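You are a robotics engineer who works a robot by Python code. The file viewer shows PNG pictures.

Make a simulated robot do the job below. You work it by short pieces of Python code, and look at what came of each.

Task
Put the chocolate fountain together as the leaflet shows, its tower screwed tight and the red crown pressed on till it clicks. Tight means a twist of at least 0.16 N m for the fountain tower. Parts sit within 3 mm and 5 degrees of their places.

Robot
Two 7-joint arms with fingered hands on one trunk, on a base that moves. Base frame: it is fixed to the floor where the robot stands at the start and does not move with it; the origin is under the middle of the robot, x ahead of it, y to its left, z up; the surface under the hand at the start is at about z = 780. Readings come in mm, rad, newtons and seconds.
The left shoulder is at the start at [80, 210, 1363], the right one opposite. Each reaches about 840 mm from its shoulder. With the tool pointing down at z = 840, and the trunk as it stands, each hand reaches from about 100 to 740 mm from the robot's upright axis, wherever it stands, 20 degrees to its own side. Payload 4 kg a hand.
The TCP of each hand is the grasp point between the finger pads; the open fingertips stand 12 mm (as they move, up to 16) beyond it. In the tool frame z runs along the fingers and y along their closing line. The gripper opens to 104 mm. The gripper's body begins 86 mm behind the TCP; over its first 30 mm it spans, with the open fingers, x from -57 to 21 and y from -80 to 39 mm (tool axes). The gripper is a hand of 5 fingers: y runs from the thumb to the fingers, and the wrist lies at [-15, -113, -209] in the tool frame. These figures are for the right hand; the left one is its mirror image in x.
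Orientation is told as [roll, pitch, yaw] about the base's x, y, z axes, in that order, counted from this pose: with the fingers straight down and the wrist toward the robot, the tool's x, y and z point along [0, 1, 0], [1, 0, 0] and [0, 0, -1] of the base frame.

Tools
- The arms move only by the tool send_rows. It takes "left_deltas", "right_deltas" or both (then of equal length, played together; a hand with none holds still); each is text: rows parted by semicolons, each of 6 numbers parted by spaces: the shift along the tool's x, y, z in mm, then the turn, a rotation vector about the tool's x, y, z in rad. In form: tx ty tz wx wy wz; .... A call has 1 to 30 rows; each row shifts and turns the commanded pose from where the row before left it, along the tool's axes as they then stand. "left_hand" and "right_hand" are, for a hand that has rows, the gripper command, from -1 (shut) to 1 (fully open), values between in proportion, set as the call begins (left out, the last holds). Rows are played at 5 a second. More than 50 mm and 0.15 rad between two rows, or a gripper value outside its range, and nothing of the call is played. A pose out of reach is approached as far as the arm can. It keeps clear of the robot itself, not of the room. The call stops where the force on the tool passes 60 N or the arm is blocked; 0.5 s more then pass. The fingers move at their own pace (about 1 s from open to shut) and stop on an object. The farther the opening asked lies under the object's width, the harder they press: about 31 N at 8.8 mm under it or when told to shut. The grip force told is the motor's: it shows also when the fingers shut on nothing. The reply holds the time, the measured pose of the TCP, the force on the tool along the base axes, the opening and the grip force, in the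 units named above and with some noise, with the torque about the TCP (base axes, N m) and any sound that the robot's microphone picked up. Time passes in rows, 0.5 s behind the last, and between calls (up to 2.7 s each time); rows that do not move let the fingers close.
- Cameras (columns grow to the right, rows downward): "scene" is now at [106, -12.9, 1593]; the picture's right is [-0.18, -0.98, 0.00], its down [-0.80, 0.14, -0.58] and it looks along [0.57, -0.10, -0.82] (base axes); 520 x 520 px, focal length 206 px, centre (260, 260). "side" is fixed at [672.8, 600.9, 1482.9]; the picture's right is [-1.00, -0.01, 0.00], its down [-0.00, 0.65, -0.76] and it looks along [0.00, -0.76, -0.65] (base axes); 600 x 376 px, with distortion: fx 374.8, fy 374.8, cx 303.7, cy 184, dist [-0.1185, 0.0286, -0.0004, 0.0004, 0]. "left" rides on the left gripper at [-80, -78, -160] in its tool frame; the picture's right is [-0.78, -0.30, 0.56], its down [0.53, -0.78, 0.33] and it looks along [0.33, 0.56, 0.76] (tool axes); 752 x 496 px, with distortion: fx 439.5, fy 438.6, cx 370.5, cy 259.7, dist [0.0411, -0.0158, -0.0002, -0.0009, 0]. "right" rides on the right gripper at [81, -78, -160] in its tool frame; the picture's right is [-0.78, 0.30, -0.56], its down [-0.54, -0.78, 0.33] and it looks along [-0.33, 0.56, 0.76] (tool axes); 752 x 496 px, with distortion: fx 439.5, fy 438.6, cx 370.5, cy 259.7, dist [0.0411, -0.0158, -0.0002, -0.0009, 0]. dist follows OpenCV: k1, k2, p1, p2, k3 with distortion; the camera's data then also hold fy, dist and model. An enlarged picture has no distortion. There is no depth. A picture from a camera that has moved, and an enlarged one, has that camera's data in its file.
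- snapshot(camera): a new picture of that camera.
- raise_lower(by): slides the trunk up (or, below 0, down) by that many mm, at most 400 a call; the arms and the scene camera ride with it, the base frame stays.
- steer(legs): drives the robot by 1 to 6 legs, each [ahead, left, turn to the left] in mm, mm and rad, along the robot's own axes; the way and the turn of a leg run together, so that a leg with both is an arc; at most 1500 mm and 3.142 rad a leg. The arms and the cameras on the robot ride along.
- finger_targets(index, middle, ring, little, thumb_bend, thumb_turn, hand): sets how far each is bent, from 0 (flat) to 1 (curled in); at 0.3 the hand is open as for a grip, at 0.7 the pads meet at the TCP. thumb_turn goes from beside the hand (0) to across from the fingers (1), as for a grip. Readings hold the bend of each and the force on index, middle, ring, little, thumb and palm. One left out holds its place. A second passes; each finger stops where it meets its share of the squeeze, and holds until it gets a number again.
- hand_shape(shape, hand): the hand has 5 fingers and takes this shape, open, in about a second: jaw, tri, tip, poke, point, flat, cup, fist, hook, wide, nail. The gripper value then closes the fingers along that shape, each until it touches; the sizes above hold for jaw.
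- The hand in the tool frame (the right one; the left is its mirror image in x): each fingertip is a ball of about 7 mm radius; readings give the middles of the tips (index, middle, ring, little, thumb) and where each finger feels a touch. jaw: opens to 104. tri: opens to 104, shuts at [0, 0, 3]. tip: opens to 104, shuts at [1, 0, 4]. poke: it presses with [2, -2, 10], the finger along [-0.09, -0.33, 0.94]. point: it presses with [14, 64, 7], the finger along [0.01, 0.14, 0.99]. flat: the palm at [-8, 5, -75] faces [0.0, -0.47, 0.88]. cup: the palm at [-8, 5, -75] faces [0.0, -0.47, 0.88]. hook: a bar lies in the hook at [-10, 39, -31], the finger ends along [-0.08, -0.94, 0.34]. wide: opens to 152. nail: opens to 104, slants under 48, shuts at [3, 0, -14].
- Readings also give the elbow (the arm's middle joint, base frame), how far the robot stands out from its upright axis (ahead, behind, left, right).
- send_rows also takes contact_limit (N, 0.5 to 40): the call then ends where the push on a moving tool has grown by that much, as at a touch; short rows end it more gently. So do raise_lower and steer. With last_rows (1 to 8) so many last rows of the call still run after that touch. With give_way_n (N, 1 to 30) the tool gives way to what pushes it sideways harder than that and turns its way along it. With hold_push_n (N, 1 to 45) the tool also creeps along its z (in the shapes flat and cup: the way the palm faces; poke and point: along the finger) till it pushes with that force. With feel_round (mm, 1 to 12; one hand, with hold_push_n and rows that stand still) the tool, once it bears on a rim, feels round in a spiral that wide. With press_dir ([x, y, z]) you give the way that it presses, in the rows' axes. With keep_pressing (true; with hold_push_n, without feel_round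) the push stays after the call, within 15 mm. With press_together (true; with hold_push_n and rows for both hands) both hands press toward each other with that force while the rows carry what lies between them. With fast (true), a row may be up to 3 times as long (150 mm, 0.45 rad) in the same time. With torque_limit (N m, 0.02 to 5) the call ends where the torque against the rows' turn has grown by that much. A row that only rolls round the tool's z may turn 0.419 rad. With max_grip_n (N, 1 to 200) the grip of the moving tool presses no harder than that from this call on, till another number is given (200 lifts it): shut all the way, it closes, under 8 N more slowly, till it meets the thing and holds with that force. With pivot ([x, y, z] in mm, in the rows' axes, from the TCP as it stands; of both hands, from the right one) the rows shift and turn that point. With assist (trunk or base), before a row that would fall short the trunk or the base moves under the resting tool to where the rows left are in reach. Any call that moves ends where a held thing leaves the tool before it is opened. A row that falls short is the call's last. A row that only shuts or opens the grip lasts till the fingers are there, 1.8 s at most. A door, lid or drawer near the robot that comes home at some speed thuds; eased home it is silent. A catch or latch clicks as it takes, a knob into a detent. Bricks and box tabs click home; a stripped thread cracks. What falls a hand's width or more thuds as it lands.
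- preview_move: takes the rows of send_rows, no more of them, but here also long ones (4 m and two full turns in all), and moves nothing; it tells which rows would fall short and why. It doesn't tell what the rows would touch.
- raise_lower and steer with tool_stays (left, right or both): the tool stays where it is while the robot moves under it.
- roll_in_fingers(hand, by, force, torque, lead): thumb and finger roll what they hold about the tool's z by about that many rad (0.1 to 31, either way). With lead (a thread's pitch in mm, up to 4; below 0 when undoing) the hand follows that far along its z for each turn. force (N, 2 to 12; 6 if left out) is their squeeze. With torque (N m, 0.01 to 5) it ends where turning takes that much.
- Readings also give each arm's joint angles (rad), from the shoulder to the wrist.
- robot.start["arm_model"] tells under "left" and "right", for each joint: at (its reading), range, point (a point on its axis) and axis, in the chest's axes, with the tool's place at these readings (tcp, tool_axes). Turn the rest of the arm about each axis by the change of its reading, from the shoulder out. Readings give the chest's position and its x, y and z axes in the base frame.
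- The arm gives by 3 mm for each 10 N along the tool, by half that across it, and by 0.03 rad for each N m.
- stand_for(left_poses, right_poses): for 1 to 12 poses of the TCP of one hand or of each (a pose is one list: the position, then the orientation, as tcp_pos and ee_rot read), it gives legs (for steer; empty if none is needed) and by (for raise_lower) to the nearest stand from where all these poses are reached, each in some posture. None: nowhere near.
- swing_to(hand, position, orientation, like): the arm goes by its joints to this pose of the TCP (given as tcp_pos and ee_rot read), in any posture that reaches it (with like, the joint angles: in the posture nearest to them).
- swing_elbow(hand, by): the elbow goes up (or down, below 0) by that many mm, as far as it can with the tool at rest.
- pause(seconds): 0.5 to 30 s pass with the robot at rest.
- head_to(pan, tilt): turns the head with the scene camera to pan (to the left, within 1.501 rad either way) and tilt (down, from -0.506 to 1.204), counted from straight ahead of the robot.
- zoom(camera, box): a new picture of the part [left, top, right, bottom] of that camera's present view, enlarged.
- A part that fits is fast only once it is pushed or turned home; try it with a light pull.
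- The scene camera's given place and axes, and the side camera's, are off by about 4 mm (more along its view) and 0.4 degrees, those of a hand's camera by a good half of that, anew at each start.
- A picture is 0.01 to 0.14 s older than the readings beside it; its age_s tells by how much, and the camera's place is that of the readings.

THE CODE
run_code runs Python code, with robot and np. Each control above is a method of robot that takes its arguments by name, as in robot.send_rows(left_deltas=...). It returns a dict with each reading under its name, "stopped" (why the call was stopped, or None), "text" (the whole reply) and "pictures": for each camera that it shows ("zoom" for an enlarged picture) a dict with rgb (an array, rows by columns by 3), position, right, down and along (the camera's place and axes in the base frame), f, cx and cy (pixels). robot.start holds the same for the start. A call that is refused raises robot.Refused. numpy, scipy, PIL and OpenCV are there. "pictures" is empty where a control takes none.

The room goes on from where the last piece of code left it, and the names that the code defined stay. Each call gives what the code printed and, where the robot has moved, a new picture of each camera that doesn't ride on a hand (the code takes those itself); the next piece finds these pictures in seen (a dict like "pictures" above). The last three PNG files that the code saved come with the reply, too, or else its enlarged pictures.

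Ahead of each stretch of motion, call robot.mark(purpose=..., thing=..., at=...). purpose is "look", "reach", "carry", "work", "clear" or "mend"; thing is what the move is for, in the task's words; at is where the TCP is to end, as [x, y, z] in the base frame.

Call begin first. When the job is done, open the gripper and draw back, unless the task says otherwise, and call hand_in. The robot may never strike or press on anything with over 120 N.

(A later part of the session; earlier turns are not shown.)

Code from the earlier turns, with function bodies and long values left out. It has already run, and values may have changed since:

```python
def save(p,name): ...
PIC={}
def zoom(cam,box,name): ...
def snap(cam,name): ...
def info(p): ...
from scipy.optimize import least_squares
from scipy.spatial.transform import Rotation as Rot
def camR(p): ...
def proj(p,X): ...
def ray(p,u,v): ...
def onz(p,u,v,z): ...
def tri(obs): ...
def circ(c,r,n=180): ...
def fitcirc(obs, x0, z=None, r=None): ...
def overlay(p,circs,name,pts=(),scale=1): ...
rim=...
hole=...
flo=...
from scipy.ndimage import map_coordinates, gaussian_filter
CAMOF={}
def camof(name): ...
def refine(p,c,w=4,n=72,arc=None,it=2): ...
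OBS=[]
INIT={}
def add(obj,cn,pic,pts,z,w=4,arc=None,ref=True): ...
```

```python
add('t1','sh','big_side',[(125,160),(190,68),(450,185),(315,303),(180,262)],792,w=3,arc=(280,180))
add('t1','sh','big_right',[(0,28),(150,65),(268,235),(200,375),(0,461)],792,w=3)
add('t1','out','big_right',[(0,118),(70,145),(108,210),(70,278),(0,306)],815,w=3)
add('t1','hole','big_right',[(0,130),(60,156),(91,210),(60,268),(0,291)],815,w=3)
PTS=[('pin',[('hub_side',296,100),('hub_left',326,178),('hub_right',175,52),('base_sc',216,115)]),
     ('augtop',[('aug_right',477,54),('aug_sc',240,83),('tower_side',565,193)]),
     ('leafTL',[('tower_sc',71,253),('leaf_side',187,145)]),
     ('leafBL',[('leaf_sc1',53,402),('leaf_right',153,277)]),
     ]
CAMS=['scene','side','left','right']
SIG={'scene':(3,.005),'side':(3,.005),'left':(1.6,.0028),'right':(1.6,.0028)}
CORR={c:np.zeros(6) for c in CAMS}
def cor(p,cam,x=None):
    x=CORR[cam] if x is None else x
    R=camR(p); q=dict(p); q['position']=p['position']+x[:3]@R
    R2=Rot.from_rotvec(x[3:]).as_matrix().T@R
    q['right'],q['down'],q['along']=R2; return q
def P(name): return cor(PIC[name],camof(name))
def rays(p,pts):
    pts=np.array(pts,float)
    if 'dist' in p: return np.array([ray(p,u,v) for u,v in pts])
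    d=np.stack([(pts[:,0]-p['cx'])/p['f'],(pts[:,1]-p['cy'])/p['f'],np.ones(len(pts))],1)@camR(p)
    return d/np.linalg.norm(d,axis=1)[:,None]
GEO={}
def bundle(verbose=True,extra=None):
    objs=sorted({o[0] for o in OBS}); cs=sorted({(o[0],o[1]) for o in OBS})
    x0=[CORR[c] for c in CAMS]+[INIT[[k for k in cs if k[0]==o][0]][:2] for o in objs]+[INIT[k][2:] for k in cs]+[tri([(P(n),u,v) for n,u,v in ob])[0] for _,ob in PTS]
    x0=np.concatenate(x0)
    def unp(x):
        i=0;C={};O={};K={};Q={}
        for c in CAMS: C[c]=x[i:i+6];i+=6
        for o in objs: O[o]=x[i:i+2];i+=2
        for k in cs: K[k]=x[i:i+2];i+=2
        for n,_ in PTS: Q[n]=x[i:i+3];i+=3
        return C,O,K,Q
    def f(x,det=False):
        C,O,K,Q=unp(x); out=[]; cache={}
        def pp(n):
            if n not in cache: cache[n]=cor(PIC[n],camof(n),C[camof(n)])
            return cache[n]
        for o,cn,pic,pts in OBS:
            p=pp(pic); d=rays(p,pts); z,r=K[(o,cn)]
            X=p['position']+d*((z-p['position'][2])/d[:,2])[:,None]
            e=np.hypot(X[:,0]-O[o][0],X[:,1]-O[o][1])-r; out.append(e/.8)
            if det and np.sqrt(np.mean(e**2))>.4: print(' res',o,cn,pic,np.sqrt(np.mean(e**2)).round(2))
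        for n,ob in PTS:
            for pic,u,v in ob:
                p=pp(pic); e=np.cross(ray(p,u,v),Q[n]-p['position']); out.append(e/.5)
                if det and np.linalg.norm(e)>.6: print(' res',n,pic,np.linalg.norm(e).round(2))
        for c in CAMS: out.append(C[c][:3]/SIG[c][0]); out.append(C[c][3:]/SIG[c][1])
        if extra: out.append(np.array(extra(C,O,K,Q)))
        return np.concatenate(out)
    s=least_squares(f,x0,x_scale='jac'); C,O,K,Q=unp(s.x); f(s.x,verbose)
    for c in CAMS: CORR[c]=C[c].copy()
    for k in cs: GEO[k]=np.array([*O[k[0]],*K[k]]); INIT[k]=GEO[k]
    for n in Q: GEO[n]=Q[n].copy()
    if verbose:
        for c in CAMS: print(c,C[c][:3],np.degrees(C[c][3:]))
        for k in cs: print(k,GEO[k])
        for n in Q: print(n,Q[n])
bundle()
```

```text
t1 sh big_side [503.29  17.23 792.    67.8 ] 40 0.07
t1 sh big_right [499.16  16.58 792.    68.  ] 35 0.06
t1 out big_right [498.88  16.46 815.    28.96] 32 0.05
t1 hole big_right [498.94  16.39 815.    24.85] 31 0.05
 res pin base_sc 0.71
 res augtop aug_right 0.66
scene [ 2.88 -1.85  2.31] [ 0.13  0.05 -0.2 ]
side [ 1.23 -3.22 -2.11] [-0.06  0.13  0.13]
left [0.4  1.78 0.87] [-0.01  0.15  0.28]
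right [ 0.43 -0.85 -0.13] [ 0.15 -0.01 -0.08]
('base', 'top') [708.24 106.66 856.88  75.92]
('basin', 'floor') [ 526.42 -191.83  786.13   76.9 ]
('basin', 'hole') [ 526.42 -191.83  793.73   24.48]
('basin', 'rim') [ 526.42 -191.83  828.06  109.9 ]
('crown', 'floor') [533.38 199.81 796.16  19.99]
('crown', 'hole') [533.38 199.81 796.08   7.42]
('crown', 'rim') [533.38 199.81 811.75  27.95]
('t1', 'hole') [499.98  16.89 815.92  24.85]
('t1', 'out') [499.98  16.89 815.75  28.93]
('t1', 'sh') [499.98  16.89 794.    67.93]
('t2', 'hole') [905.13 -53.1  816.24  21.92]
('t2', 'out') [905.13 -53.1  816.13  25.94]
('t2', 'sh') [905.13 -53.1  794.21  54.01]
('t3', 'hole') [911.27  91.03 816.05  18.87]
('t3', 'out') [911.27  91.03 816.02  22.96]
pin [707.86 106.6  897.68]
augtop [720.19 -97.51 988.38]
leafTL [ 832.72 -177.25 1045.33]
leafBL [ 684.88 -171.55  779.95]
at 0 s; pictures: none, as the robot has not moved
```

```python
def zr(pic,cxy,pts,z0,r0=20):
    p=P(pic) if isinstance(pic,str) else pic
    s=least_squares(lambda x:[np.hypot(*(onz(p,u,v,x[0])[:2]-cxy))-x[1] for u,v in pts],[z0,r0]); return s.x,np.abs(s.fun).max().round(2)
B=GEO[('base','top')][:2]
print('thread top',zr('hub_side',B,[(229,152),(364,150),(298,196)],885),zr('hub_right',B,[(50,95),(310,170),(230,216),(115,40)],885))
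print('thread outer top',zr('hub_side',B,[(218,165),(377,160),(298,211)],885))
print('thread bottom',zr('hub_side',B,[(222,200),(376,200),(298,248)],870))
print('collar top',zr('hub_side',B,[(192,200),(406,200),(298,279)],865),zr('hub_right',B,[(373,255),(250,342),(100,300)],865))
print('collar bot',zr('hub_side',B,[(196,235),(403,235),(298,303)],857))
print('base bottom',zr('base_side',B,[(300,351),(200,322),(410,315)],782,90),zr('base_sc',B,[(230,433),(120,400),(400,370)],782,90))
# tower
p=P('tower_side')
X,_=tri([(p,258,76),(P('tower_sc'),228,248)]); print('tower top ~',X,_)
print('tower bottom',fitcirc([(p,[(260,306),(275,324),(298,330),(325,322),(340,298)])],[900,-230,780,25],z=780))
for z in (950,960,970): print(z,fitcirc([(p,[(228,80),(258,62),(288,73),(258,94)])],[900,-230,z,15],z=z), fitcirc([(P('tower_sc'),[(173,243),(190,222),(225,213),(262,219),(283,235)])],[900,-230,z,15],z=z))
A=GEO['augtop'][:2]
print('stand top',zr('aug_sc',A,[(168,390),(334,385),(250,450),(215,330)],790,35),zr('aug_right',A,[(203,345),(255,280),(405,390),(320,455)],790,35))
print('aug foot',zr('aug_sc',A,[(225,385),(251,404),(277,385)],790,10),zr('aug_right',A,[(275,355),(310,390),(340,378)],790,10))
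print('aug top cyl bottom',zr('aug_sc',A,[(227,140),(243,149),(259,140)],960,6),zr('aug_right',A,[(424,110),(445,131),(464,125)],960,6))
print('aug first flight',zr('aug_sc',A,[(212,176),(240,194),(274,165)],940,13))
# leaflet
ps=cor(robot.start['pictures']['side'],'side')
print('TR',tri([(P('leaf_side'),243,-5),(P('leaf_side'),243,-5),(cor(robot.start['pictures']['scene'],'scene'),352,186)]))
print('BR',onz(P('leaf_side'),384,162,780))
print('back foot',onz(P('leaf_side'),179,370,781),onz(P('aug_sc'),359,143,781))
print('table back edge',onz(P('tiers_side'),95,376,780),onz(P('tiers_side'),245,0,780),onz(P('tiers_sc'),0,196,780),onz(P('tiers_sc'),520,148,780),onz(ps,241,85,780))
print('table corners',onz(ps,145,330,780),onz(ps,458,343,780),onz(ps,389,89,780))
```

```text
thread top (array([883.83,  15.14]), np.float64(0.02)) (array([882.97,  15.4 ]), np.float64(0.46))
thread outer top (array([882.48,  18.17]), np.float64(0.14))
thread bottom (array([868.98,  17.74]), np.float64(0.25))
collar top (array([866.36,  24.11]), np.float64(0.09)) (array([867.09,  23.9 ]), np.float64(0.55))
collar bot (array([857.5,  23.9]), np.float64(0.04))
base bottom (array([797.75,  96.26]), np.float64(0.96)) (array([791.62,  91.89]), np.float64(0.55))
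tower top ~ [ 922.43 -245.63  973.47] [0.04 0.04]
tower bottom (array([ 924.85, -252.44,  780.  ,   28.37]), 0.92)
950 (array([ 933.31, -282.03,  950.  ,   20.08]), 0.44) (array([ 952.9 , -255.18,  950.  ,   18.2 ]), 0.11)
960 (array([ 928.43, -265.59,  960.  ,   19.71]), 0.44) (array([ 939.75, -251.46,  960.  ,   17.91]), 0.1)
970 (array([ 923.56, -249.15,  970.  ,   19.33]), 0.43) (array([ 926.6 , -247.74,  970.  ,   17.63]), 0.1)
stand top (array([792.8 ,  38.45]), np.float64(1.08)) (array([792.82,  39.  ]), np.float64(1.3))
aug foot (array([794.24,  12.27]), np.float64(0.43)) (array([796.74,  13.25]), np.float64(0.85))
aug top cyl bottom (array([958.6 ,   6.72]), np.float64(0.46)) (array([958.22,   6.54]), np.float64(0.05))
aug first flight (array([938.89,  13.22]), np.float64(0.01))
TR (array([ 826.81, -563.58, 1025.45]), array([4.47, 4.47, 8.93]))
BR [ 660.62 -599.86  780.  ]
back foot [ 872.99 -183.93  781.  ] [ 877.05 -179.83  781.  ]
table back edge [996.65 151.3  780.  ] [ 983.64 -154.39  780.  ] [997.57 164.6  780.  ] [ 985.37 -150.88  780.  ] [ 942.43 -869.55  780.  ]
table corners [997.67 236.62 780.  ] [365.37 262.46 780.  ] [ 318.27 -835.24  780.  ]
at 0 s; pictures: none, as the robot has not moved
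```

```python
p=zoom('side',[400,150,600,376],'col_side')
p=zoom('side',[420,0,600,180],'arm_side')
p=zoom('scene',[150,310,370,460],'foot_sc')
for nm,R_ in (('tower',[[924,-250,958,0,0,0]]),('tower90',[[924,-250,958,0,0,1.57]]),('hi',[[708,107,1280,0,0,0.6]]),('t2',[[905,-53,815,0,0,0]])):
    print(nm,robot.stand_for(right_poses=R_)['text'])
```

```text
tower legs: [[300.0, -150.0, 0.0]]
by: 0.0
tower90 legs: [[375.0, -150.0, 0.0]]
by: -200.0
hi legs: [[150.0, 0.0, 0.0]]
by: 0.0
t2 legs: [[225.0, -75.0, 0.0], [0.0, 0.0, 0.262]]
by: -300.0
at 0 s; pictures: scene, side, col_side.png, arm_side.png, foot_sc.png
```

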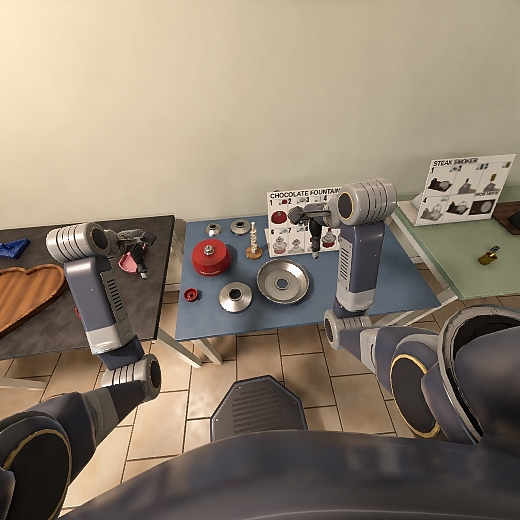

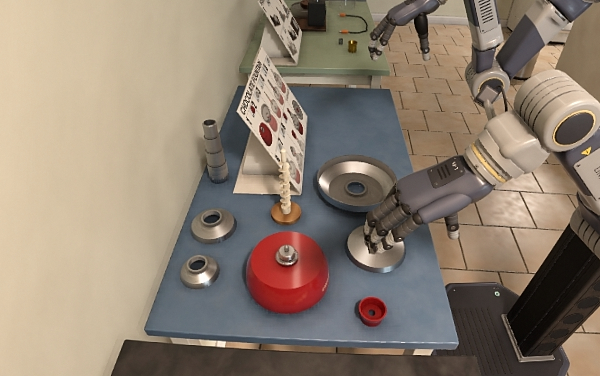

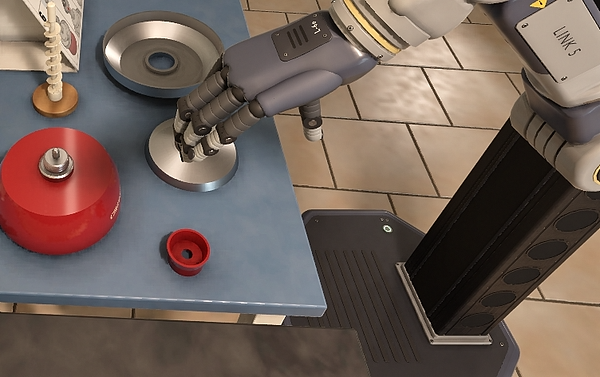

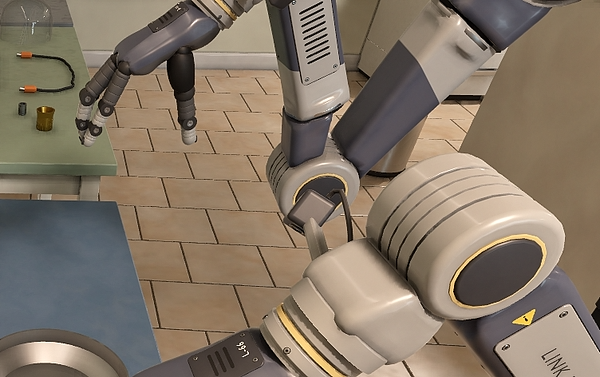

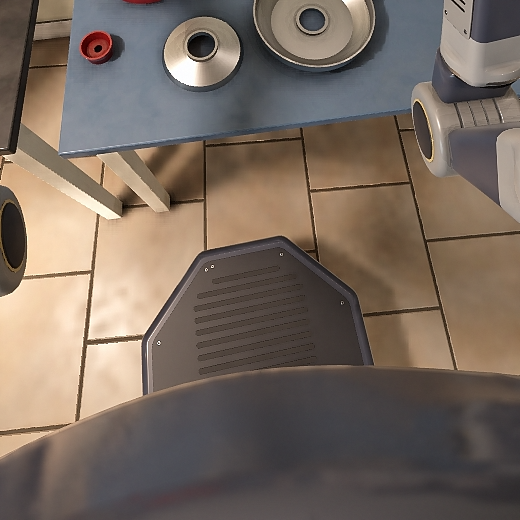

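```python
p=P('foot_sc')
print('leg foot',[onz(p,u,v,0)[:2] for u,v in [(155,212),(171,210),(170,200)]],[onz(p,u,v,0)[:2] for u,v in [(107,219),(124,217)]])
for z in (100,150,200,250): print(z,[onz(p,u,v,z)[:2].round() for u,v in [(201,251),(283,236),(355,290),(142,337)]])
q=P('col_side')
print('corner',tri([(p,282,254),(q,318,218)]),'col base',[onz(q,u,v,170).round() for u,v in [(410,268),(437,335),(485,335)]])
# kinematics
AM=robot.start['arm_model']
R0=np.array([[0,1,0],[1,0,0],[0,0,-1.]]).T
def rpy2R(rpy): return Rot.from_euler('xyz',rpy).as_matrix()@R0
def R2rpy(R): return Rot.from_matrix(R@R0.T).as_euler('xyz')
def fk(h,q,chest=np.array([2.2,.5,1362.7]),yaw=0):
    m=AM[h]; R=np.eye(3); t=np.zeros(3); pts=[];axs=[]
    for i in range(7):
        p0=np.array(m['point'][i]); a=np.array(m['axis'][i]); a=a/np.linalg.norm(a)
        pts.append(R@p0+t); axs.append(R@a)
        Ri=Rot.from_rotvec(a*(q[i]-m['at'][i])).as_matrix()
        t=R@(p0-Ri@p0)+t; R=R@Ri
    C=Rot.from_euler('z',yaw).as_matrix()@np.array([[1,0,-.0024],[0,1,0],[.0024,0,1]]).T
    T=np.array(m['tool_axes']).T
    return chest+C@(R@np.array(m['tcp'])+t), C@R@T, [chest+C@p for p in pts]
for h in ('left','right'):
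    a=fk(h,robot.start[h+'_joint angles']); print(a[0],R2rpy(a[1]),robot.start[h+'_tcp_pos'],a[2])
def ik(h,pos,R,chest,q0=None,yaw=0,n=1,seed=0):
    rg=np.array(AM[h]['range']); rs=np.random.RandomState(seed); best=None
    qq=np.array(AM[h]['at'] if q0 is None else q0)
    for k in range(n):
        s0=np.clip(qq+(rs.randn(7)*.7 if k else 0),rg[:,0]+.03,rg[:,1]-.03)
        def f(q):
            a=fk(h,q,chest,yaw); return np.concatenate([a[0]-pos,300*Rot.from_matrix(a[1]@R.T).as_rotvec(),.5*(q-qq)])
        s=least_squares(f,s0,bounds=(rg[:,0]+.02,rg[:,1]-.02),max_nfev=60); e=np.linalg.norm(s.fun[:6])
        if best is None or e<best[1]-.5: best=(s.x,e)
        if e<1: break
    return best
```

```text
leg foot [array([394.08, 242.59]), array([391.22, 195.76]), array([418.81, 196.82])] [array([399.9 , 381.79]), array([396.57, 332.75])]
100 [array([261., 111.]), array([ 257., -110.]), array([ 107., -267.]), array([105., 272.])]
150 [array([256., 107.]), array([ 252., -107.]), array([ 107., -259.]), array([106., 262.])]
200 [array([251., 102.]), array([ 247., -104.]), array([ 107., -250.]), array([106., 252.])]
250 [array([246.,  98.]), array([ 242., -101.]), array([ 107., -242.]), array([106., 243.])]
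corner (array([187.47, -76.42, 465.  ]), array([3.91, 3.91])) col base [array([-139., -126.,  170.]), array([-130.,   36.,  170.]), array([-238.,   36.,  170.])]
[ 516.77  248.51 1091.68] [ 0. -0. -0.] [521.7, 248.4, 1091.5] [array([  78.87,  210.5 , 1432.82]), array([  78.9 ,  210.5 , 1362.82]), array([ 118.74,  219.37, 1282.58]), array([ 194.1 ,  237.69, 1086.43]), array([ 252.18,  244.18, 1165.22]), array([ 403.28,  263.43, 1300.87]), array([ 445.4 ,  263.44, 1245.03])]
[ 453.96 -215.18 1165.64] [ 0. -0. -0.] [457.3, -215.0, 1163.9] [array([  78.87, -209.5 , 1432.82]), array([  78.9 , -209.5 , 1362.82]), array([ 126.22, -221.29, 1287.14]), array([ 219.62, -248.23, 1099.88]), array([ 246.24, -240.92, 1194.  ]), array([ 340.24, -230.44, 1374.7 ]), array([ 382.46, -230.39, 1318.86])]
at 0 s; pictures: none, as the robot has not moved
```

```python
def Rg(yaw,tilt=0,h='right'):
    return Rot.from_euler('z',np.radians(yaw)).as_matrix()@R0@Rot.from_euler('y',np.radians(tilt if h=='right' else -tilt)).as_matrix()
p=zoom('side',[188,112,240,190],'tow2_side')
p=zoom('scene',[160,200,200,250],'wall_sc')
poses=[('right',[526,-302,820],Rg(85)),('left',[526,-82,820],Rg(-95)),('right',[708,-3,950],Rg(85)),('left',[708,217,950],Rg(-95)),('left',[708,217,897],Rg(-95)),
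 ('right',[720,-97,975],Rg(40)),('right',[708,107,1090],Rg(50)),('right',[924,-250,957],Rg(0)),('right',[708,107,1278],Rg(50)),('right',[708,107,1045],Rg(50)),
 ('left',[500,17,811],Rg(0,42,'left')),('left',[708,107,1125],Rg(20,42,'left')),('left',[708,107,930],Rg(20,42,'left')),
 ('right',[905,-53,811],Rg(-45,40)),('right',[708,107,1125],Rg(0,40)),('left',[911,91,811],Rg(-20)),('right',[911,91,811],Rg(20)),('left',[533,200,803],Rg(-20)),('left',[708,107,1110],Rg(-20))]
for st in ([280,-130,1363],[280,-130,1260],[240,-100,1300]):
    print(st)
    for h,pos,R in poses:
        q,e=ik(h,np.array(pos,float),R,np.array([st[0]+2,st[1],st[2]]),n=3); print('  ',h,pos,round(e,1),q)
```

```text
[280, -130, 1363]
   right [526, -302, 820] 0.0 [ 0.24 -0.3   0.12  1.63  0.66 -1.54 -1.93]
   left [526, -82, 820] 0.0 [-0.05 -0.27 -0.15  1.6   0.63 -1.32 -1.62]
   right [708, -3, 950] 0.0 [-0.3   0.53 -0.41  1.24  0.67 -1.27 -0.83]
   left [708, 217, 950] 0.0 [ 0.77  0.62 -0.34  1.08  0.78 -1.99 -1.98]
   left [708, 217, 897] 0.0 [ 0.64  0.58 -0.1   0.94  0.59 -1.9  -2.14]
   right [720, -97, 975] 0.0 [-0.09  0.25 -0.5   1.68  0.18 -1.26 -0.08]
   right [708, 107, 1090] 0.0 [-0.62  0.84 -0.45  1.28  0.23 -1.4   0.21]
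   right [924, -250, 957] 0.0 [-0.01  0.65 -0.29  1.05 -0.   -1.06  0.3 ]
   right [708, 107, 1278] 0.0 [-0.69  1.26 -0.33  1.21  0.3  -1.77  0.19]
   right [708, 107, 1045] 0.0 [-0.61  0.76 -0.47  1.23  0.21 -1.29  0.2 ]
   left [500, 17, 811] 0.0 [ 0.75 -0.54  0.16  1.48  1.09 -1.29 -1.16]
   left [708, 107, 1125] 0.0 [ 0.42  0.11  0.19  2.15  0.72 -1.62  0.28]
   left [708, 107, 930] 0.0 [ 0.49 -0.17  0.09  1.69  0.87 -1.06 -0.24]
   right [905, -53, 811] 3.2 [-0.6   0.82 -0.82  0.05 -0.63 -0.56  2.84]
   right [708, 107, 1125] 0.0 [-0.64  0.58 -0.37  1.59 -0.07 -1.26  1.28]
   left [911, 91, 811] 0.0 [ 0.14  0.67 -0.01  0.52  0.49 -0.65 -0.79]
   right [911, 91, 811] 76.8 [-0.69  0.99 -0.18  0.05 -0.34 -0.39  0.76]
   left [533, 200, 803] 0.0 [ 0.54 -0.33  0.41  1.56  0.82 -1.17 -1.56]
   left [708, 107, 1110] 0.0 [ 0.33  0.35 -0.02  2.1   0.41 -1.89 -0.42]
[280, -130, 1260]
   right [526, -302, 820] 0.0 [ 0.25 -0.3   0.12  1.97  0.68 -1.82 -1.74]
   left [526, -82, 820] 0.0 [-0.06 -0.27 -0.15  1.95  0.6  -1.59 -1.41]
   right [708, -3, 950] 0.0 [-0.31  0.66 -0.38  1.41  0.68 -1.52 -0.66]
   left [708, 217, 950] 0.0 [ 1.06  0.87 -0.84  1.26  1.32 -1.99 -1.63]
   left [708, 217, 897] 0.0 [ 0.97  0.73 -0.68  1.19  1.09 -1.99 -1.78]
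   right [720, -97, 975] 0.0 [-0.14  0.46 -0.46  1.83  0.24 -1.59  0.01]
   right [708, 107, 1090] 0.0 [-0.66  1.05 -0.38  1.29  0.27 -1.63  0.21]
   right [924, -250, 957] 0.0 [-0.01  0.77 -0.27  1.23  0.03 -1.35  0.27]
   right [708, 107, 1278] 0.0 [-0.74  1.56 -0.28  1.    0.32 -1.87  0.16]
   right [708, 107, 1045] 0.0 [-0.64  0.95 -0.41  1.3   0.25 -1.54  0.21]
   left [500, 17, 811] 0.0 [ 0.72 -0.69  0.19  1.9   1.07 -1.42 -0.91]
   left [708, 107, 1125] 0.0 [ 0.46  0.51  0.16  2.22  0.74 -1.99  0.56]
   left [708, 107, 930] 0.0 [ 0.47 -0.09  0.12  1.98  0.76 -1.32  0.04]
   right [905, -53, 811] 0.0 [-0.46  0.61 -0.36  0.79 -0.65 -0.85  2.17]
   right [708, 107, 1125] 0.0 [-0.7   0.82 -0.28  1.63 -0.02 -1.54  1.23]
   left [911, 91, 811] 0.0 [ 0.18  0.61 -0.07  0.95  0.37 -1.   -0.57]
   right [911, 91, 811] 32.9 [-0.69  1.14 -0.28  0.05 -0.11 -0.57  0.61]
   left [533, 200, 803] 0.0 [ 0.56 -0.36  0.44  1.92  0.78 -1.44 -1.35]
   left [708, 107, 1110] 0.0 [ 0.83  0.87 -0.59  2.09  0.9  -1.99  0.11]
[240, -100, 1300]
   right [526, -302, 820] 0.0 [ 0.36 -0.14  0.09  1.72  0.63 -1.79 -1.86]
   left [526, -82, 820] 0.0 [-0.04 -0.12 -0.26  1.7   0.6  -1.46 -1.39]
   right [708, -3, 950] 0.0 [-0.25  0.65 -0.33  1.26  0.7  -1.46 -0.85]
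   left [708, 217, 950] 0.0 [ 0.75  0.77 -0.49  1.11  1.   -1.99 -1.74]
   left [708, 217, 897] 0.0 [ 0.54  0.68 -0.1   1.    0.66 -1.98 -1.95]
   right [720, -97, 975] 0.0 [-0.06  0.43 -0.41  1.69  0.29 -1.45 -0.15]
   right [708, 107, 1090] 0.0 [-0.55  0.97 -0.38  1.27  0.3  -1.53  0.1 ]
   right [924, -250, 957] 0.0 [ 0.02  0.83 -0.24  0.97  0.06 -1.15  0.19]
   right [708, 107, 1278] 0.0 [-0.63  1.44 -0.27  1.07  0.35 -1.82  0.09]
   right [708, 107, 1045] 0.0 [-0.54  0.88 -0.4   1.26  0.28 -1.43  0.09]
   left [500, 17, 811] 0.0 [ 0.62 -0.62  0.03  1.75  1.05 -1.17 -0.86]
   left [708, 107, 1125] 0.0 [ 0.23  0.39  0.2   2.14  0.57 -1.76  0.49]
   left [708, 107, 930] 0.0 [ 0.37 -0.07  0.04  1.82  0.69 -1.1   0.09]
   right [905, -53, 811] 0.0 [-0.4   0.74 -0.46  0.45 -0.68 -0.64  2.33]
   right [708, 107, 1125] 0.0 [-0.59  0.72 -0.26  1.61  0.04 -1.4   1.13]
   left [911, 91, 811] 0.0 [ 0.08  0.78 -0.04  0.56  0.38 -0.76 -0.6 ]
   right [911, 91, 811] 59.4 [-0.61  1.09 -0.2   0.05 -0.16 -0.46  0.53]
   left [533, 200, 803] 0.0 [ 0.44 -0.36  0.31  1.8   0.72 -1.2  -1.24]
   left [708, 107, 1110] 0.0 [ 0.35  0.65 -0.21  1.99  0.46 -1.99 -0.16]
at 0 s; pictures: tow2_side.png, wall_sc.png
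```

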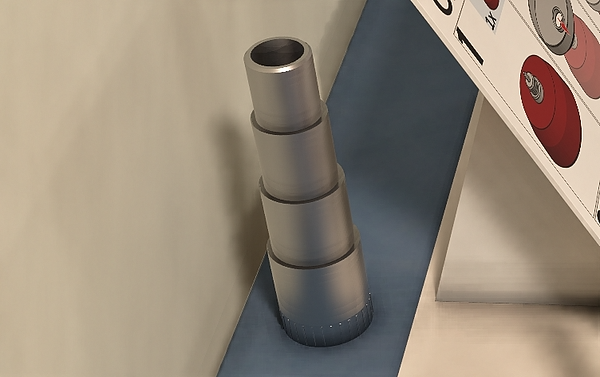

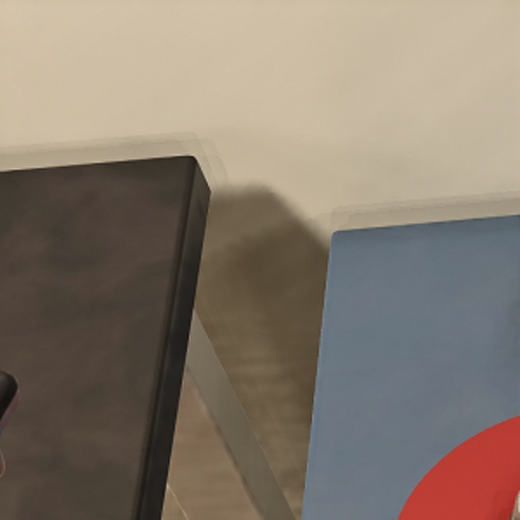

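```python
p=P('tow2_side')
c,_=fitcirc([(p,[(279,320),(295,340),(322,347),(352,338),(372,312)])],[900,-230,780,25],z=780); print('bottom',c,_)
for z in (960,965,970,975):
    print(z,fitcirc([(p,[(251,55),(277,38),(304,49),(277,67)])],[900,-230,z,15],z=z))
T=np.array([924.,-249.])
for nm,pts,z in (('topin',[(251,55),(277,38),(304,49),(277,67)],970),('s3',[(250,118),(287,136),(329,113)],925),('s2',[(258,183),(298,203),(345,177)],880),('s1',[(266,248),(310,270),(360,241)],835)):
    print(nm,zr(p,T,pts,z))
q=P('foot_sc'); print('baseboard',onz(q,30,42,0),onz(q,68,38,0),onz(q,30,22,100))
print('strut',onz(p,436,300,781),onz(p,600,306,781), onz(p,398,376,781))
```

```text
bottom [ 925.92 -252.39  780.     28.38] 0.7
960 (array([ 929.35, -268.07,  960.  ,   15.24]), 0.58)
965 (array([ 926.9 , -259.83,  965.  ,   15.09]), 0.58)
970 (array([ 924.45, -251.58,  970.  ,   14.95]), 0.57)
975 (array([ 922.01, -243.34,  975.  ,   14.8 ]), 0.57)
topin (array([971.52,  14.9 ]), np.float64(0.88))
s3 (array([930.94,  21.93]), np.float64(0.5))
s2 (array([887.25,  24.89]), np.float64(0.47))
s1 (array([841.06,  27.8 ]), np.float64(0.08))
baseboard [1028.01  657.92    0.  ] [1020.75  523.99    0.  ] [1049.18  622.88  100.  ]
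strut [ 859.45 -267.56  781.  ] [ 756.14 -261.86  781.  ] [ 872.91 -195.59  781.  ]
at 0 s; pictures: none, as the robot has not moved
```

```python
from scipy.spatial.transform import Slerp
from scipy.interpolate import CubicSpline, PchipInterpolator
S=dict(robot.start)
def upd(r):
    for k,v in r.items():
        if k not in('pictures',): S[k]=v
    return r
def pose(h): return np.array(S[h+'_tcp_pos'],float), rpy2R(S[h+'_ee_rot'])
def torows(start,poses):
    p0,R0_=start; out=[]
    for p,R in poses:
        d=R0_.T@(p-p0); w=Rot.from_matrix(R0_.T@R).as_rotvec(); out.append(np.r_[d,w]); p0,R0_=p,R
    return np.array(out)
def txt(rows): return '; '.join(' '.join(f'{v:.2f}' if i<3 else f'{v:.4f}' for i,v in enumerate(r)) for r in rows)
def path(start,wps,step=40,rstep=.12,n=None,ease=True):
    W=[start]+[(np.array(p,float),R) for p,R in wps]
    Pp=np.array([w[0] for w in W]); RR=Rot.from_matrix([w[1] for w in W])
    seg=np.array([max(np.linalg.norm(Pp[i+1]-Pp[i])/step,(RR[i].inv()*RR[i+1]).magnitude()/rstep,1e-3) for i in range(len(W)-1)])
    s=np.r_[0,np.cumsum(seg)]; f=PchipInterpolator(s,Pp) if len(W)>2 else (lambda t:Pp[0]+np.outer(t/s[-1],Pp[1]-Pp[0])); sl=Slerp(s,RR)
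    N=n or max(1,int(np.ceil(s[-1]))+(2 if ease and s[-1]>1.5 else 0))
    while True:
        w=np.ones(N)
        if ease and N>=4: w[0]=.45;w[1]=.85;w[-1]=.35;w[-2]=.75
        t=np.clip(np.cumsum(w)/w.sum()*s[-1],0,s[-1])
        out=list(zip(f(t),sl(t).as_matrix())); r=torows(start,out)
        if n or (np.linalg.norm(r[:,:3],axis=1).max()<49 and np.linalg.norm(r[:,3:],axis=1).max()<.148): return out
        N+=1
def show(r,hs=('left','right')):
    print('t',r.get('time_s'),'stopped:',r.get('stopped'))
    for h in hs:
        print(' ',h,r[h+'_tcp_pos'],np.degrees(r[h+'_ee_rot']).round(1),'F',r[h+'_contact_force'],'T',r[h+'_wrist_torque'],'w',r[h+'_grip_width'],'g',r[h+'_grasp_force'],r[h+'_finger forces'])
    for l in r['text'].split('\n'):
        k=l.split(':')[0]
        if not k.startswith(('left_','right_','time_s','trunk travel','stands out','chest','head pan','robot x')) or 'mean' in k: print('  |',l)
def plan2(L=None,R=None,**k):
    pl={h:path(pose(h),w,**k) for h,w in (('left',L),('right',R)) if w}
    N=max(len(v) for v in pl.values())
    k2=dict(k);k2['n']=N
    pl={h:(v if len(v)==N else path(pose(h),L if h=='left' else R,**k2)) for h,v in pl.items()}
    return {h+'_deltas':txt(torows(pose(h),v)) for h,v in pl.items()},pl
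def go(L=None,R=None,step=40,rstep=.12,n=None,ease=True,preview=False,**kw):
    a,pl=plan2(L,R,step=step,rstep=rstep,n=n,ease=ease)
    if preview: print(robot.preview_move(**a)['text']); return pl
    r=upd(robot.send_rows(**a,**kw)); show(r,list(pl)); return r
BAS=GEO[('basin','rim')][:2]
print('cone top',zr('basin_sc',BAS,[(240,82),(443,262),(52,245)],808,105),zr('basin_side',BAS,[(106,190),(278,83)],808,105),'wall bottom outside',zr('basin_side',BAS,[(320,335),(180,300),(102,215)],805,110))
print('rim inner',zr('basin_right',BAS,[(149,255),(385,32),(602,240),(365,461)],828,107))
def rimpose(c,yaw,z,r=108.3): return np.array([c[0]-r*np.cos(np.radians(yaw)),c[1]-r*np.sin(np.radians(yaw)),z]),Rg(yaw)
o=np.array([280,-130.])
go(L=[rimpose(BAS-o,-80,900),rimpose(BAS-o,-80,820)],R=[rimpose(BAS-o,80,900),rimpose(BAS-o,80,820)],preview=True)
go(L=[rimpose(BAS-o,-80,900),rimpose(B-o,-80,955),rimpose(B-o,-80,897)],R=[rimpose(BAS-o,80,900),rimpose(B-o,80,955),rimpose(B-o,80,897)],preview=True,step=48,rstep=.145);
```

```text
cone top (array([807.27, 104.48]), np.float64(0.08)) (array([807.05, 104.6 ]), np.float64(0.0)) wall bottom outside (array([805.98, 108.18]), np.float64(0.88))
rim inner (array([829.65, 106.43]), np.float64(0.22))
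every row is in reach
left fingertips at the last pose, as now bent (base frame): [[230.0, -13.0, 816.0], [247.0, -11.0, 816.0], [264.0, -9.0, 820.0], [278.0, -4.0, 839.0], [216.0, 103.0, 817.0]]
right fingertips at the last pose, as now bent (base frame): [[231.0, -111.0, 819.0], [248.0, -113.0, 818.0], [265.0, -116.0, 822.0], [280.0, -120.0, 841.0], [217.0, -227.0, 820.0]]
Traceback (most recent call last):
  File "code18", line 52, in <module>
    go(L=[rimpose(BAS-o,-80,900),rimpose(B-o,-80,955),rimpose(B-o,-80,897)],R=[rimpose(BAS-o,80,900),rimpose(B-o,80,955),rimpose(B-o,80,897)],preview=True,step=48,rstep=.145);
    ~~^^^^^^^^^^^^^^^^^^^^^^^^^^^^^^^^^^^^^^^^^^^^^^^^^^^^^^^^^^^^^^^^^^^^^^^^^^^^^^^^^^^^^^^^^^^^^^^^^^^^^^^^^^^^^^^^^^^^^^^^^^^^^^^^^^^^^^^^^^^^^^^^^^^^^^^^^^^^^^^^^^^^^^^^
  File "code18", line 44, in go
    if preview: print(robot.preview_move(**a)['text']); return pl
                      ~~~~~~~~~~~~~~~~~~^^^^^
Refused: the rows must be a list of 1 to 30 entries
at 0 s; pictures: scene, side
```

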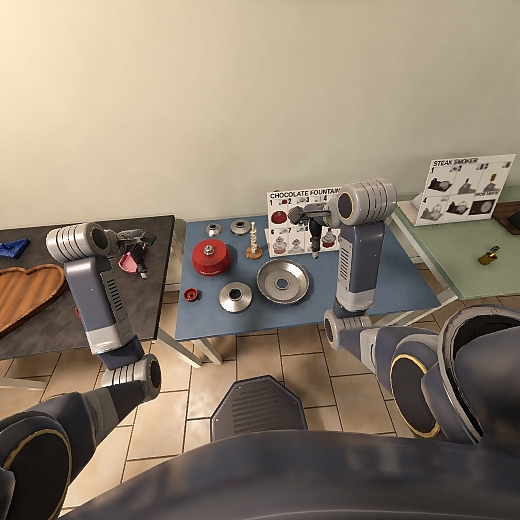

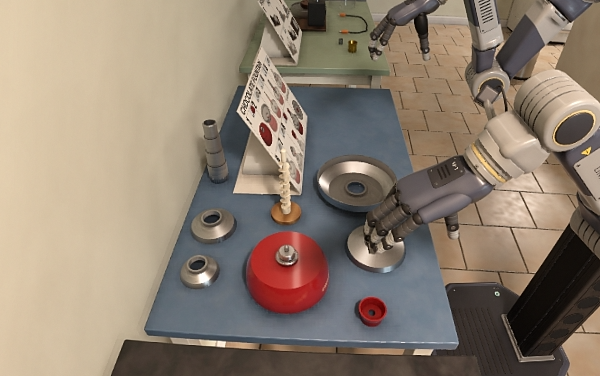

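```python
def prev(L=None,R=None):
    a={h+'_deltas':txt(torows(pose(h),[(np.array(p,float),Q) for p,Q in w])) for h,w in (('left',L),('right',R)) if w}
    print(robot.preview_move(**a)['text'])
seq=[(BAS,900),(BAS,820),(BAS,900),(np.array([570,20]),955),(B,955),(B,897),(B,980)]
prev(L=[rimpose(c-o,-80,z) for c,z in seq],R=[rimpose(c-o,80,z) for c,z in seq])
o3=np.array([280,-130,0.])
prev(R=[(np.array(p)-o3,R) for p,R in [([720,-97,1050],Rg(50)),([720,-97,975],Rg(50)),([708,107,1100],Rg(50)),([900,-200,1150],Rg(0)),([924,-250,957],Rg(0)),([924,-250,1100],Rg(0)),([708,107,1280],Rg(50)),([708,107,1045],Rg(50))]])
```

```text
every row is in reach
left fingertips at the last pose, as now bent (base frame): [[412.0, 285.0, 977.0], [429.0, 287.0, 976.0], [446.0, 289.0, 980.0], [460.0, 294.0, 999.0], [397.0, 401.0, 978.0]]
right fingertips at the last pose, as now bent (base frame): [[413.0, 188.0, 979.0], [430.0, 186.0, 978.0], [447.0, 183.0, 982.0], [462.0, 178.0, 1001.0], [399.0, 71.0, 980.0]]
right hand would fall short: row 7, 8 (row 7: the arm would meet the other arm; short by 38.0 mm and 0.07 rad; another posture of the arm reaches the last pose; with assist the robot looks for a place from which the rows are in reach)
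right fingertips at the last pose, as now bent (base frame): [[460.0, 285.0, 1044.0], [474.0, 275.0, 1043.0], [487.0, 264.0, 1047.0], [497.0, 252.0, 1066.0], [390.0, 191.0, 1045.0]]
at 0 s; pictures: scene, side
```

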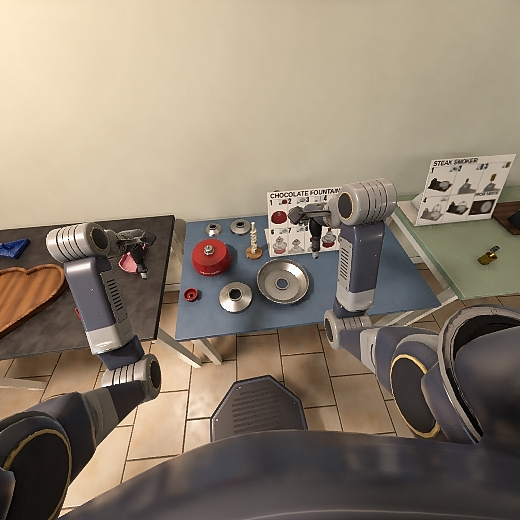

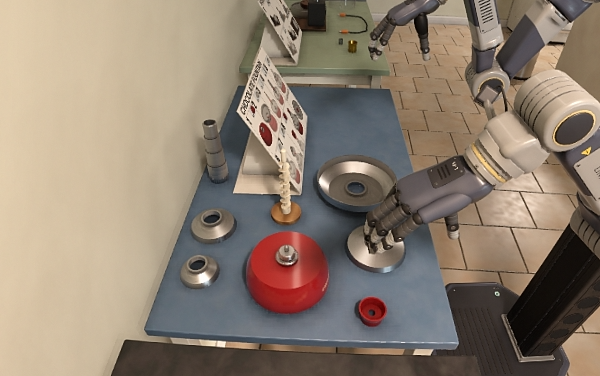

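```python
pr,_=rimpose(BAS,80,820)
robot.mark(purpose="reach",thing="basin",at=pr.tolist())
r=upd(robot.steer(legs=[[280,-130,0]])); show(r); print(r['robot x, y, heading'],r['chest position'])
```

```text
t 2.1 stopped: None
  left [801.2, 115.9, 1091.3] [0.1 0.3 0.1] F [1.4, 0.2, 0.4] T [0.02, 0.02, 0.0] w 103.8 g 0.0 [0.0, 0.0, 0.0, 0.0, 0.1, 0.0]
  right [739.9, -347.8, 1163.0] [ 0.2  0.2 -0.1] F [0.8, -1.0, 0.3] T [0.04, 0.03, 0.0] w 103.8 g 0.0 [0.0, 0.0, 0.1, 0.0, 0.1, 0.0]
[277.4, -130.8, 0.006] [287.6, -135.1, 1364.0]
at 2 s; pictures: scene, side
```

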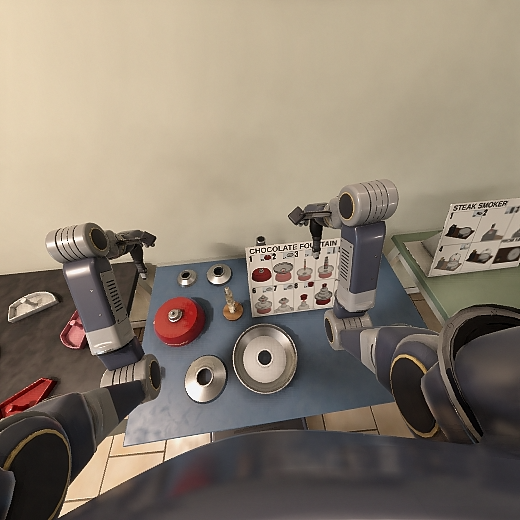

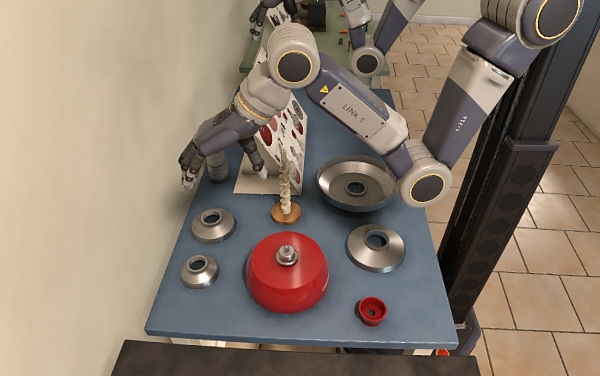

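```python
p=zoom('scene',[292,248,344,288],'leaf2_sc')
p=zoom('scene',[243,234,345,320],'leaf3_sc')
p=snap('right','v1_right'); info(p)
PIC['v1_left']=robot.snapshot(camera='left')['pictures']['left']; info(PIC['v1_left'])
```

```text
{'position': array([ 661.7, -269.4, 1324. ]), 'right': array([ 0.3 , -0.78,  0.55]), 'down': array([-0.78, -0.53, -0.33]), 'along': array([ 0.55, -0.33, -0.77]), 'f': 439.5, 'cx': 370.5, 'cy': 259.7, 'fy': 438.6, 'dist': array([ 0.04, -0.02, -0.  , -0.  ,  0.  ]), 'model': 'radial', 'age_s': 0.042} (496, 752, 3)
{'position': array([ 723.9,   35.4, 1250.4]), 'right': array([-0.3 , -0.78, -0.56]), 'down': array([-0.78,  0.53, -0.33]), 'along': array([ 0.55,  0.34, -0.76]), 'f': 439.5, 'cx': 370.5, 'cy': 259.7, 'fy': 438.6, 'dist': array([ 0.04, -0.02, -0.  , -0.  ,  0.  ]), 'model': 'radial', 'age_s': 0.037} (496, 752, 3)
at 2 s; pictures: leaf2_sc.png, leaf3_sc.png, v1_right.png
```

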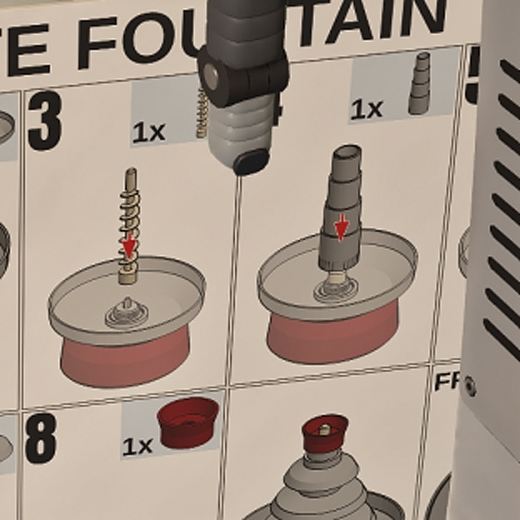

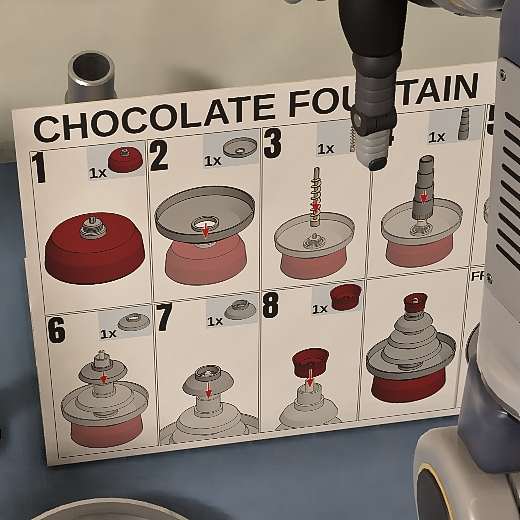

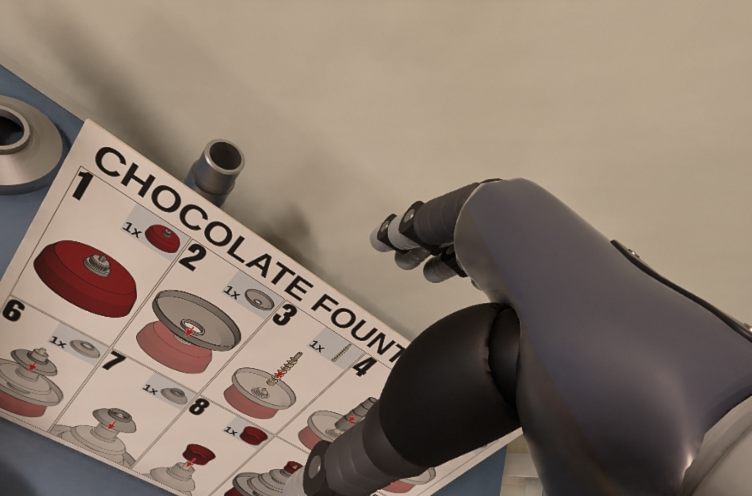

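```python
p=zoom('right',[180,125,270,205],'tow3_right')
p=zoom('scene',[245,225,280,260],'tow3_sc')
save(PIC['v1_left'],'v1_left.png')
```

```text
at 2 s; pictures: tow3_right.png, tow3_sc.png, v1_left.png
```

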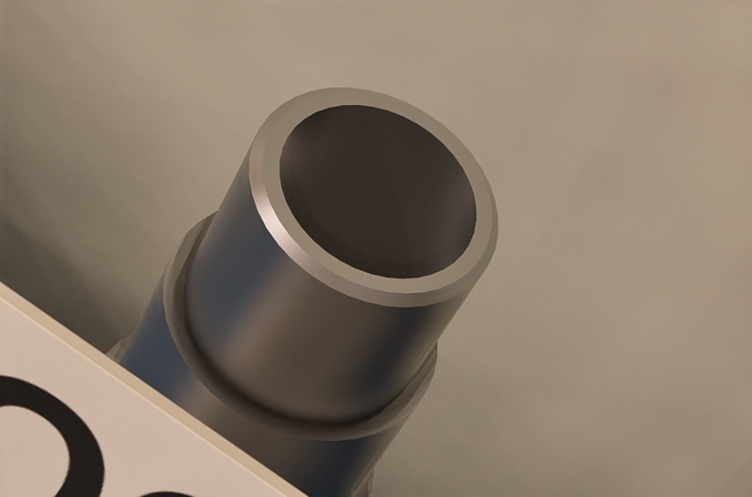

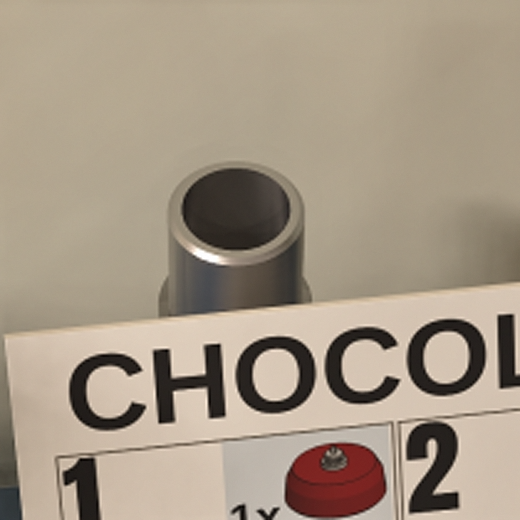

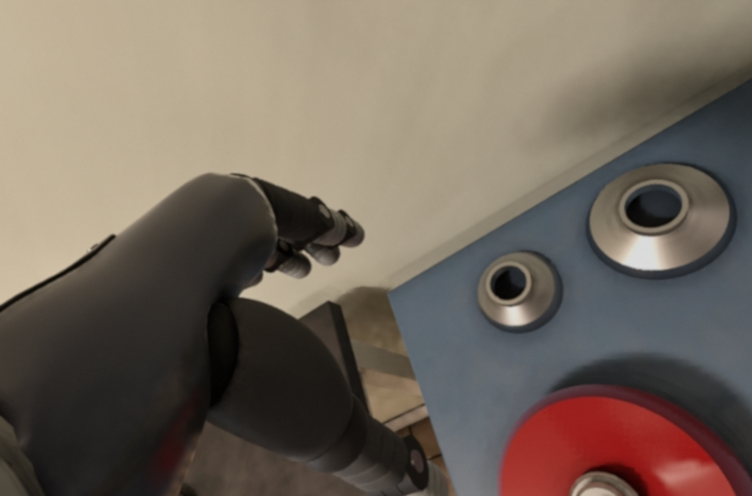

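```python
def meas(pic,pts,z,w=3,arc=None):
    p=P(pic); X=np.array([onz(p,u,v,z) for u,v in pts]); m=X.mean(0)
    c,_=fitcirc([(p,pts)],[m[0],m[1],z,np.linalg.norm(X-m,axis=1).mean()],z=z)
    c,pp,sd=refine(p,c,w,arc=arc); return c,pp,round(sd,2)
a=meas('tow3_right',[(279,165),(352,105),(476,215),(402,278)],970); b=meas('tow3_sc',[(181,208),(237,168),(290,208),(234,250)],970); c=meas('tow2_side',[(251,55),(277,38),(304,49),(277,67)],970,w=2.5)
print(a[0],b[0],c[0]); print(fitcirc([(P('tow3_right'),a[1]),(P('tow3_sc'),b[1]),(P('tow2_side'),c[1])],a[0]))
def gv(w): return float(np.clip(w/52.-1,-1,1))
robot.mark(purpose="reach",thing="basin",at=rimpose(BAS,80,820)[0].tolist())
upd(robot.hand_shape(shape='tri',hand='left')); r=upd(robot.hand_shape(shape='tri',hand='right')); show(r); print(r['left_fingertips'],r['right_fingertips'],r['chest position'])
L=[([640,40,1060],Rg(-35)),rimpose(BAS,-80,885)]; R=[([600,-320,1060],Rg(40)),rimpose(BAS,80,885)]
go(L,R,preview=True);
```

```text
[ 923.63 -248.6   970.     14.58] [ 925.15 -247.8   970.     14.57] [ 924.49 -251.42  970.     14.54]
(array([ 923.12, -248.18,  971.84,   14.52]), 0.58)
t 3.9 stopped: None
  left [799.9, 118.6, 1093.2] [0.1 0.1 0.1] F [-0.2, -0.6, 0.2] T [-0.01, -0.01, -0.02] w 101.8 g 0.0 [0.1, 0.1, 0.1, 0.1, 0.0, 0.1]
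  right [737.8, -345.8, 1166.1] [0.1 0.1 0.1] F [-0.1, 0.5, 0.5] T [0.01, 0.0, -0.01] w 102.0 g 0.1 [0.0, 0.0, 0.0, 0.0, 0.0, 0.0]
[[-8.1, 57.7, 2.8], [9.8, 59.0, 4.3], [25.3, -6.8, -55.0], [37.4, -7.7, -60.0], [-0.3, -59.7, 2.2]] [[7.8, 58.1, 3.1], [-9.2, 59.5, 4.7], [-25.1, -8.0, -50.4], [-36.1, -9.1, -55.1], [0.4, -59.0, 1.5]] [283.0, -131.6, 1362.6]
every row is in reach
left fingertips at the last pose, as now bent (base frame): [[508.0, -144.0, 882.0], [525.0, -142.0, 881.0], [529.0, -74.0, 940.0], [541.0, -71.0, 946.0], [495.0, -26.0, 883.0]]
right fingertips at the last pose, as now bent (base frame): [[508.0, -240.0, 882.0], [525.0, -242.0, 881.0], [529.0, -310.0, 936.0], [540.0, -313.0, 940.0], [496.0, -356.0, 883.0]]
at 4 s; pictures: scene, side
```

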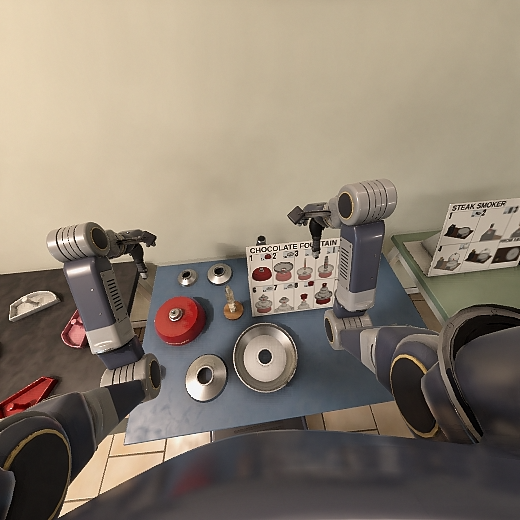

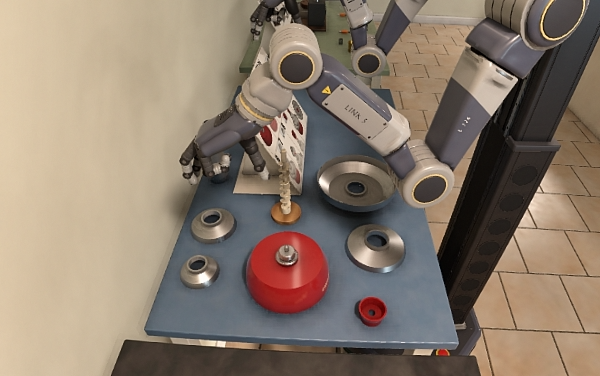

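```python
L=[([640,40,1060],Rg(-35)),rimpose(BAS,-80,860)]; R=[([600,-320,1060],Rg(40)),rimpose(BAS,80,860)]
r=go(L,R,left_hand=gv(32),right_hand=gv(32)); print(r['left_fingertips'],r['right_fingertips'],r['chest position'],r['left_joint angles'],r['right_joint angles'])
p=snap('right','b1_right'); p=snap('left','b1_left')
```

```text
t 7.2 stopped: None
  left [506.2, -85.4, 859.2] [ -0.2  -0.1 -80. ] F [0.0, 0.9, -0.2] T [0.01, 0.0, 0.01] w 31.7 g 0.1 [0.1, 0.0, 0.0, 0.0, 0.1, 0.0]
  right [506.4, -299.9, 859.7] [-0.1  0.1 80.1] F [0.5, 0.7, -0.2] T [0.0, -0.01, -0.03] w 31.8 g 0.0 [0.0, 0.1, 0.0, 0.0, 0.0, 0.1]
  | left joints allow a turn about the tool's z of: [4.363, -0.698]
  | right joints allow a turn about the tool's z of: [0.175, -0.873]
[[-8.7, 24.2, 3.9], [8.6, 23.8, 3.6], [25.3, -6.8, -55.0], [36.0, -7.5, -60.7], [-0.1, -23.8, 3.2]] [[8.5, 22.9, 4.2], [-8.9, 23.3, 3.8], [-25.5, -7.0, -55.7], [-36.5, -7.4, -62.0], [-0.2, -23.8, 2.8]] [279.8, -130.5, 1362.8] [0.051, -0.466, -0.216, 1.841, 0.553, -1.225, -1.414] [0.414, -0.421, 0.038, 1.829, 0.634, -1.604, -1.888]
at 7 s; pictures: scene, side, b1_right.png, b1_left.png
```

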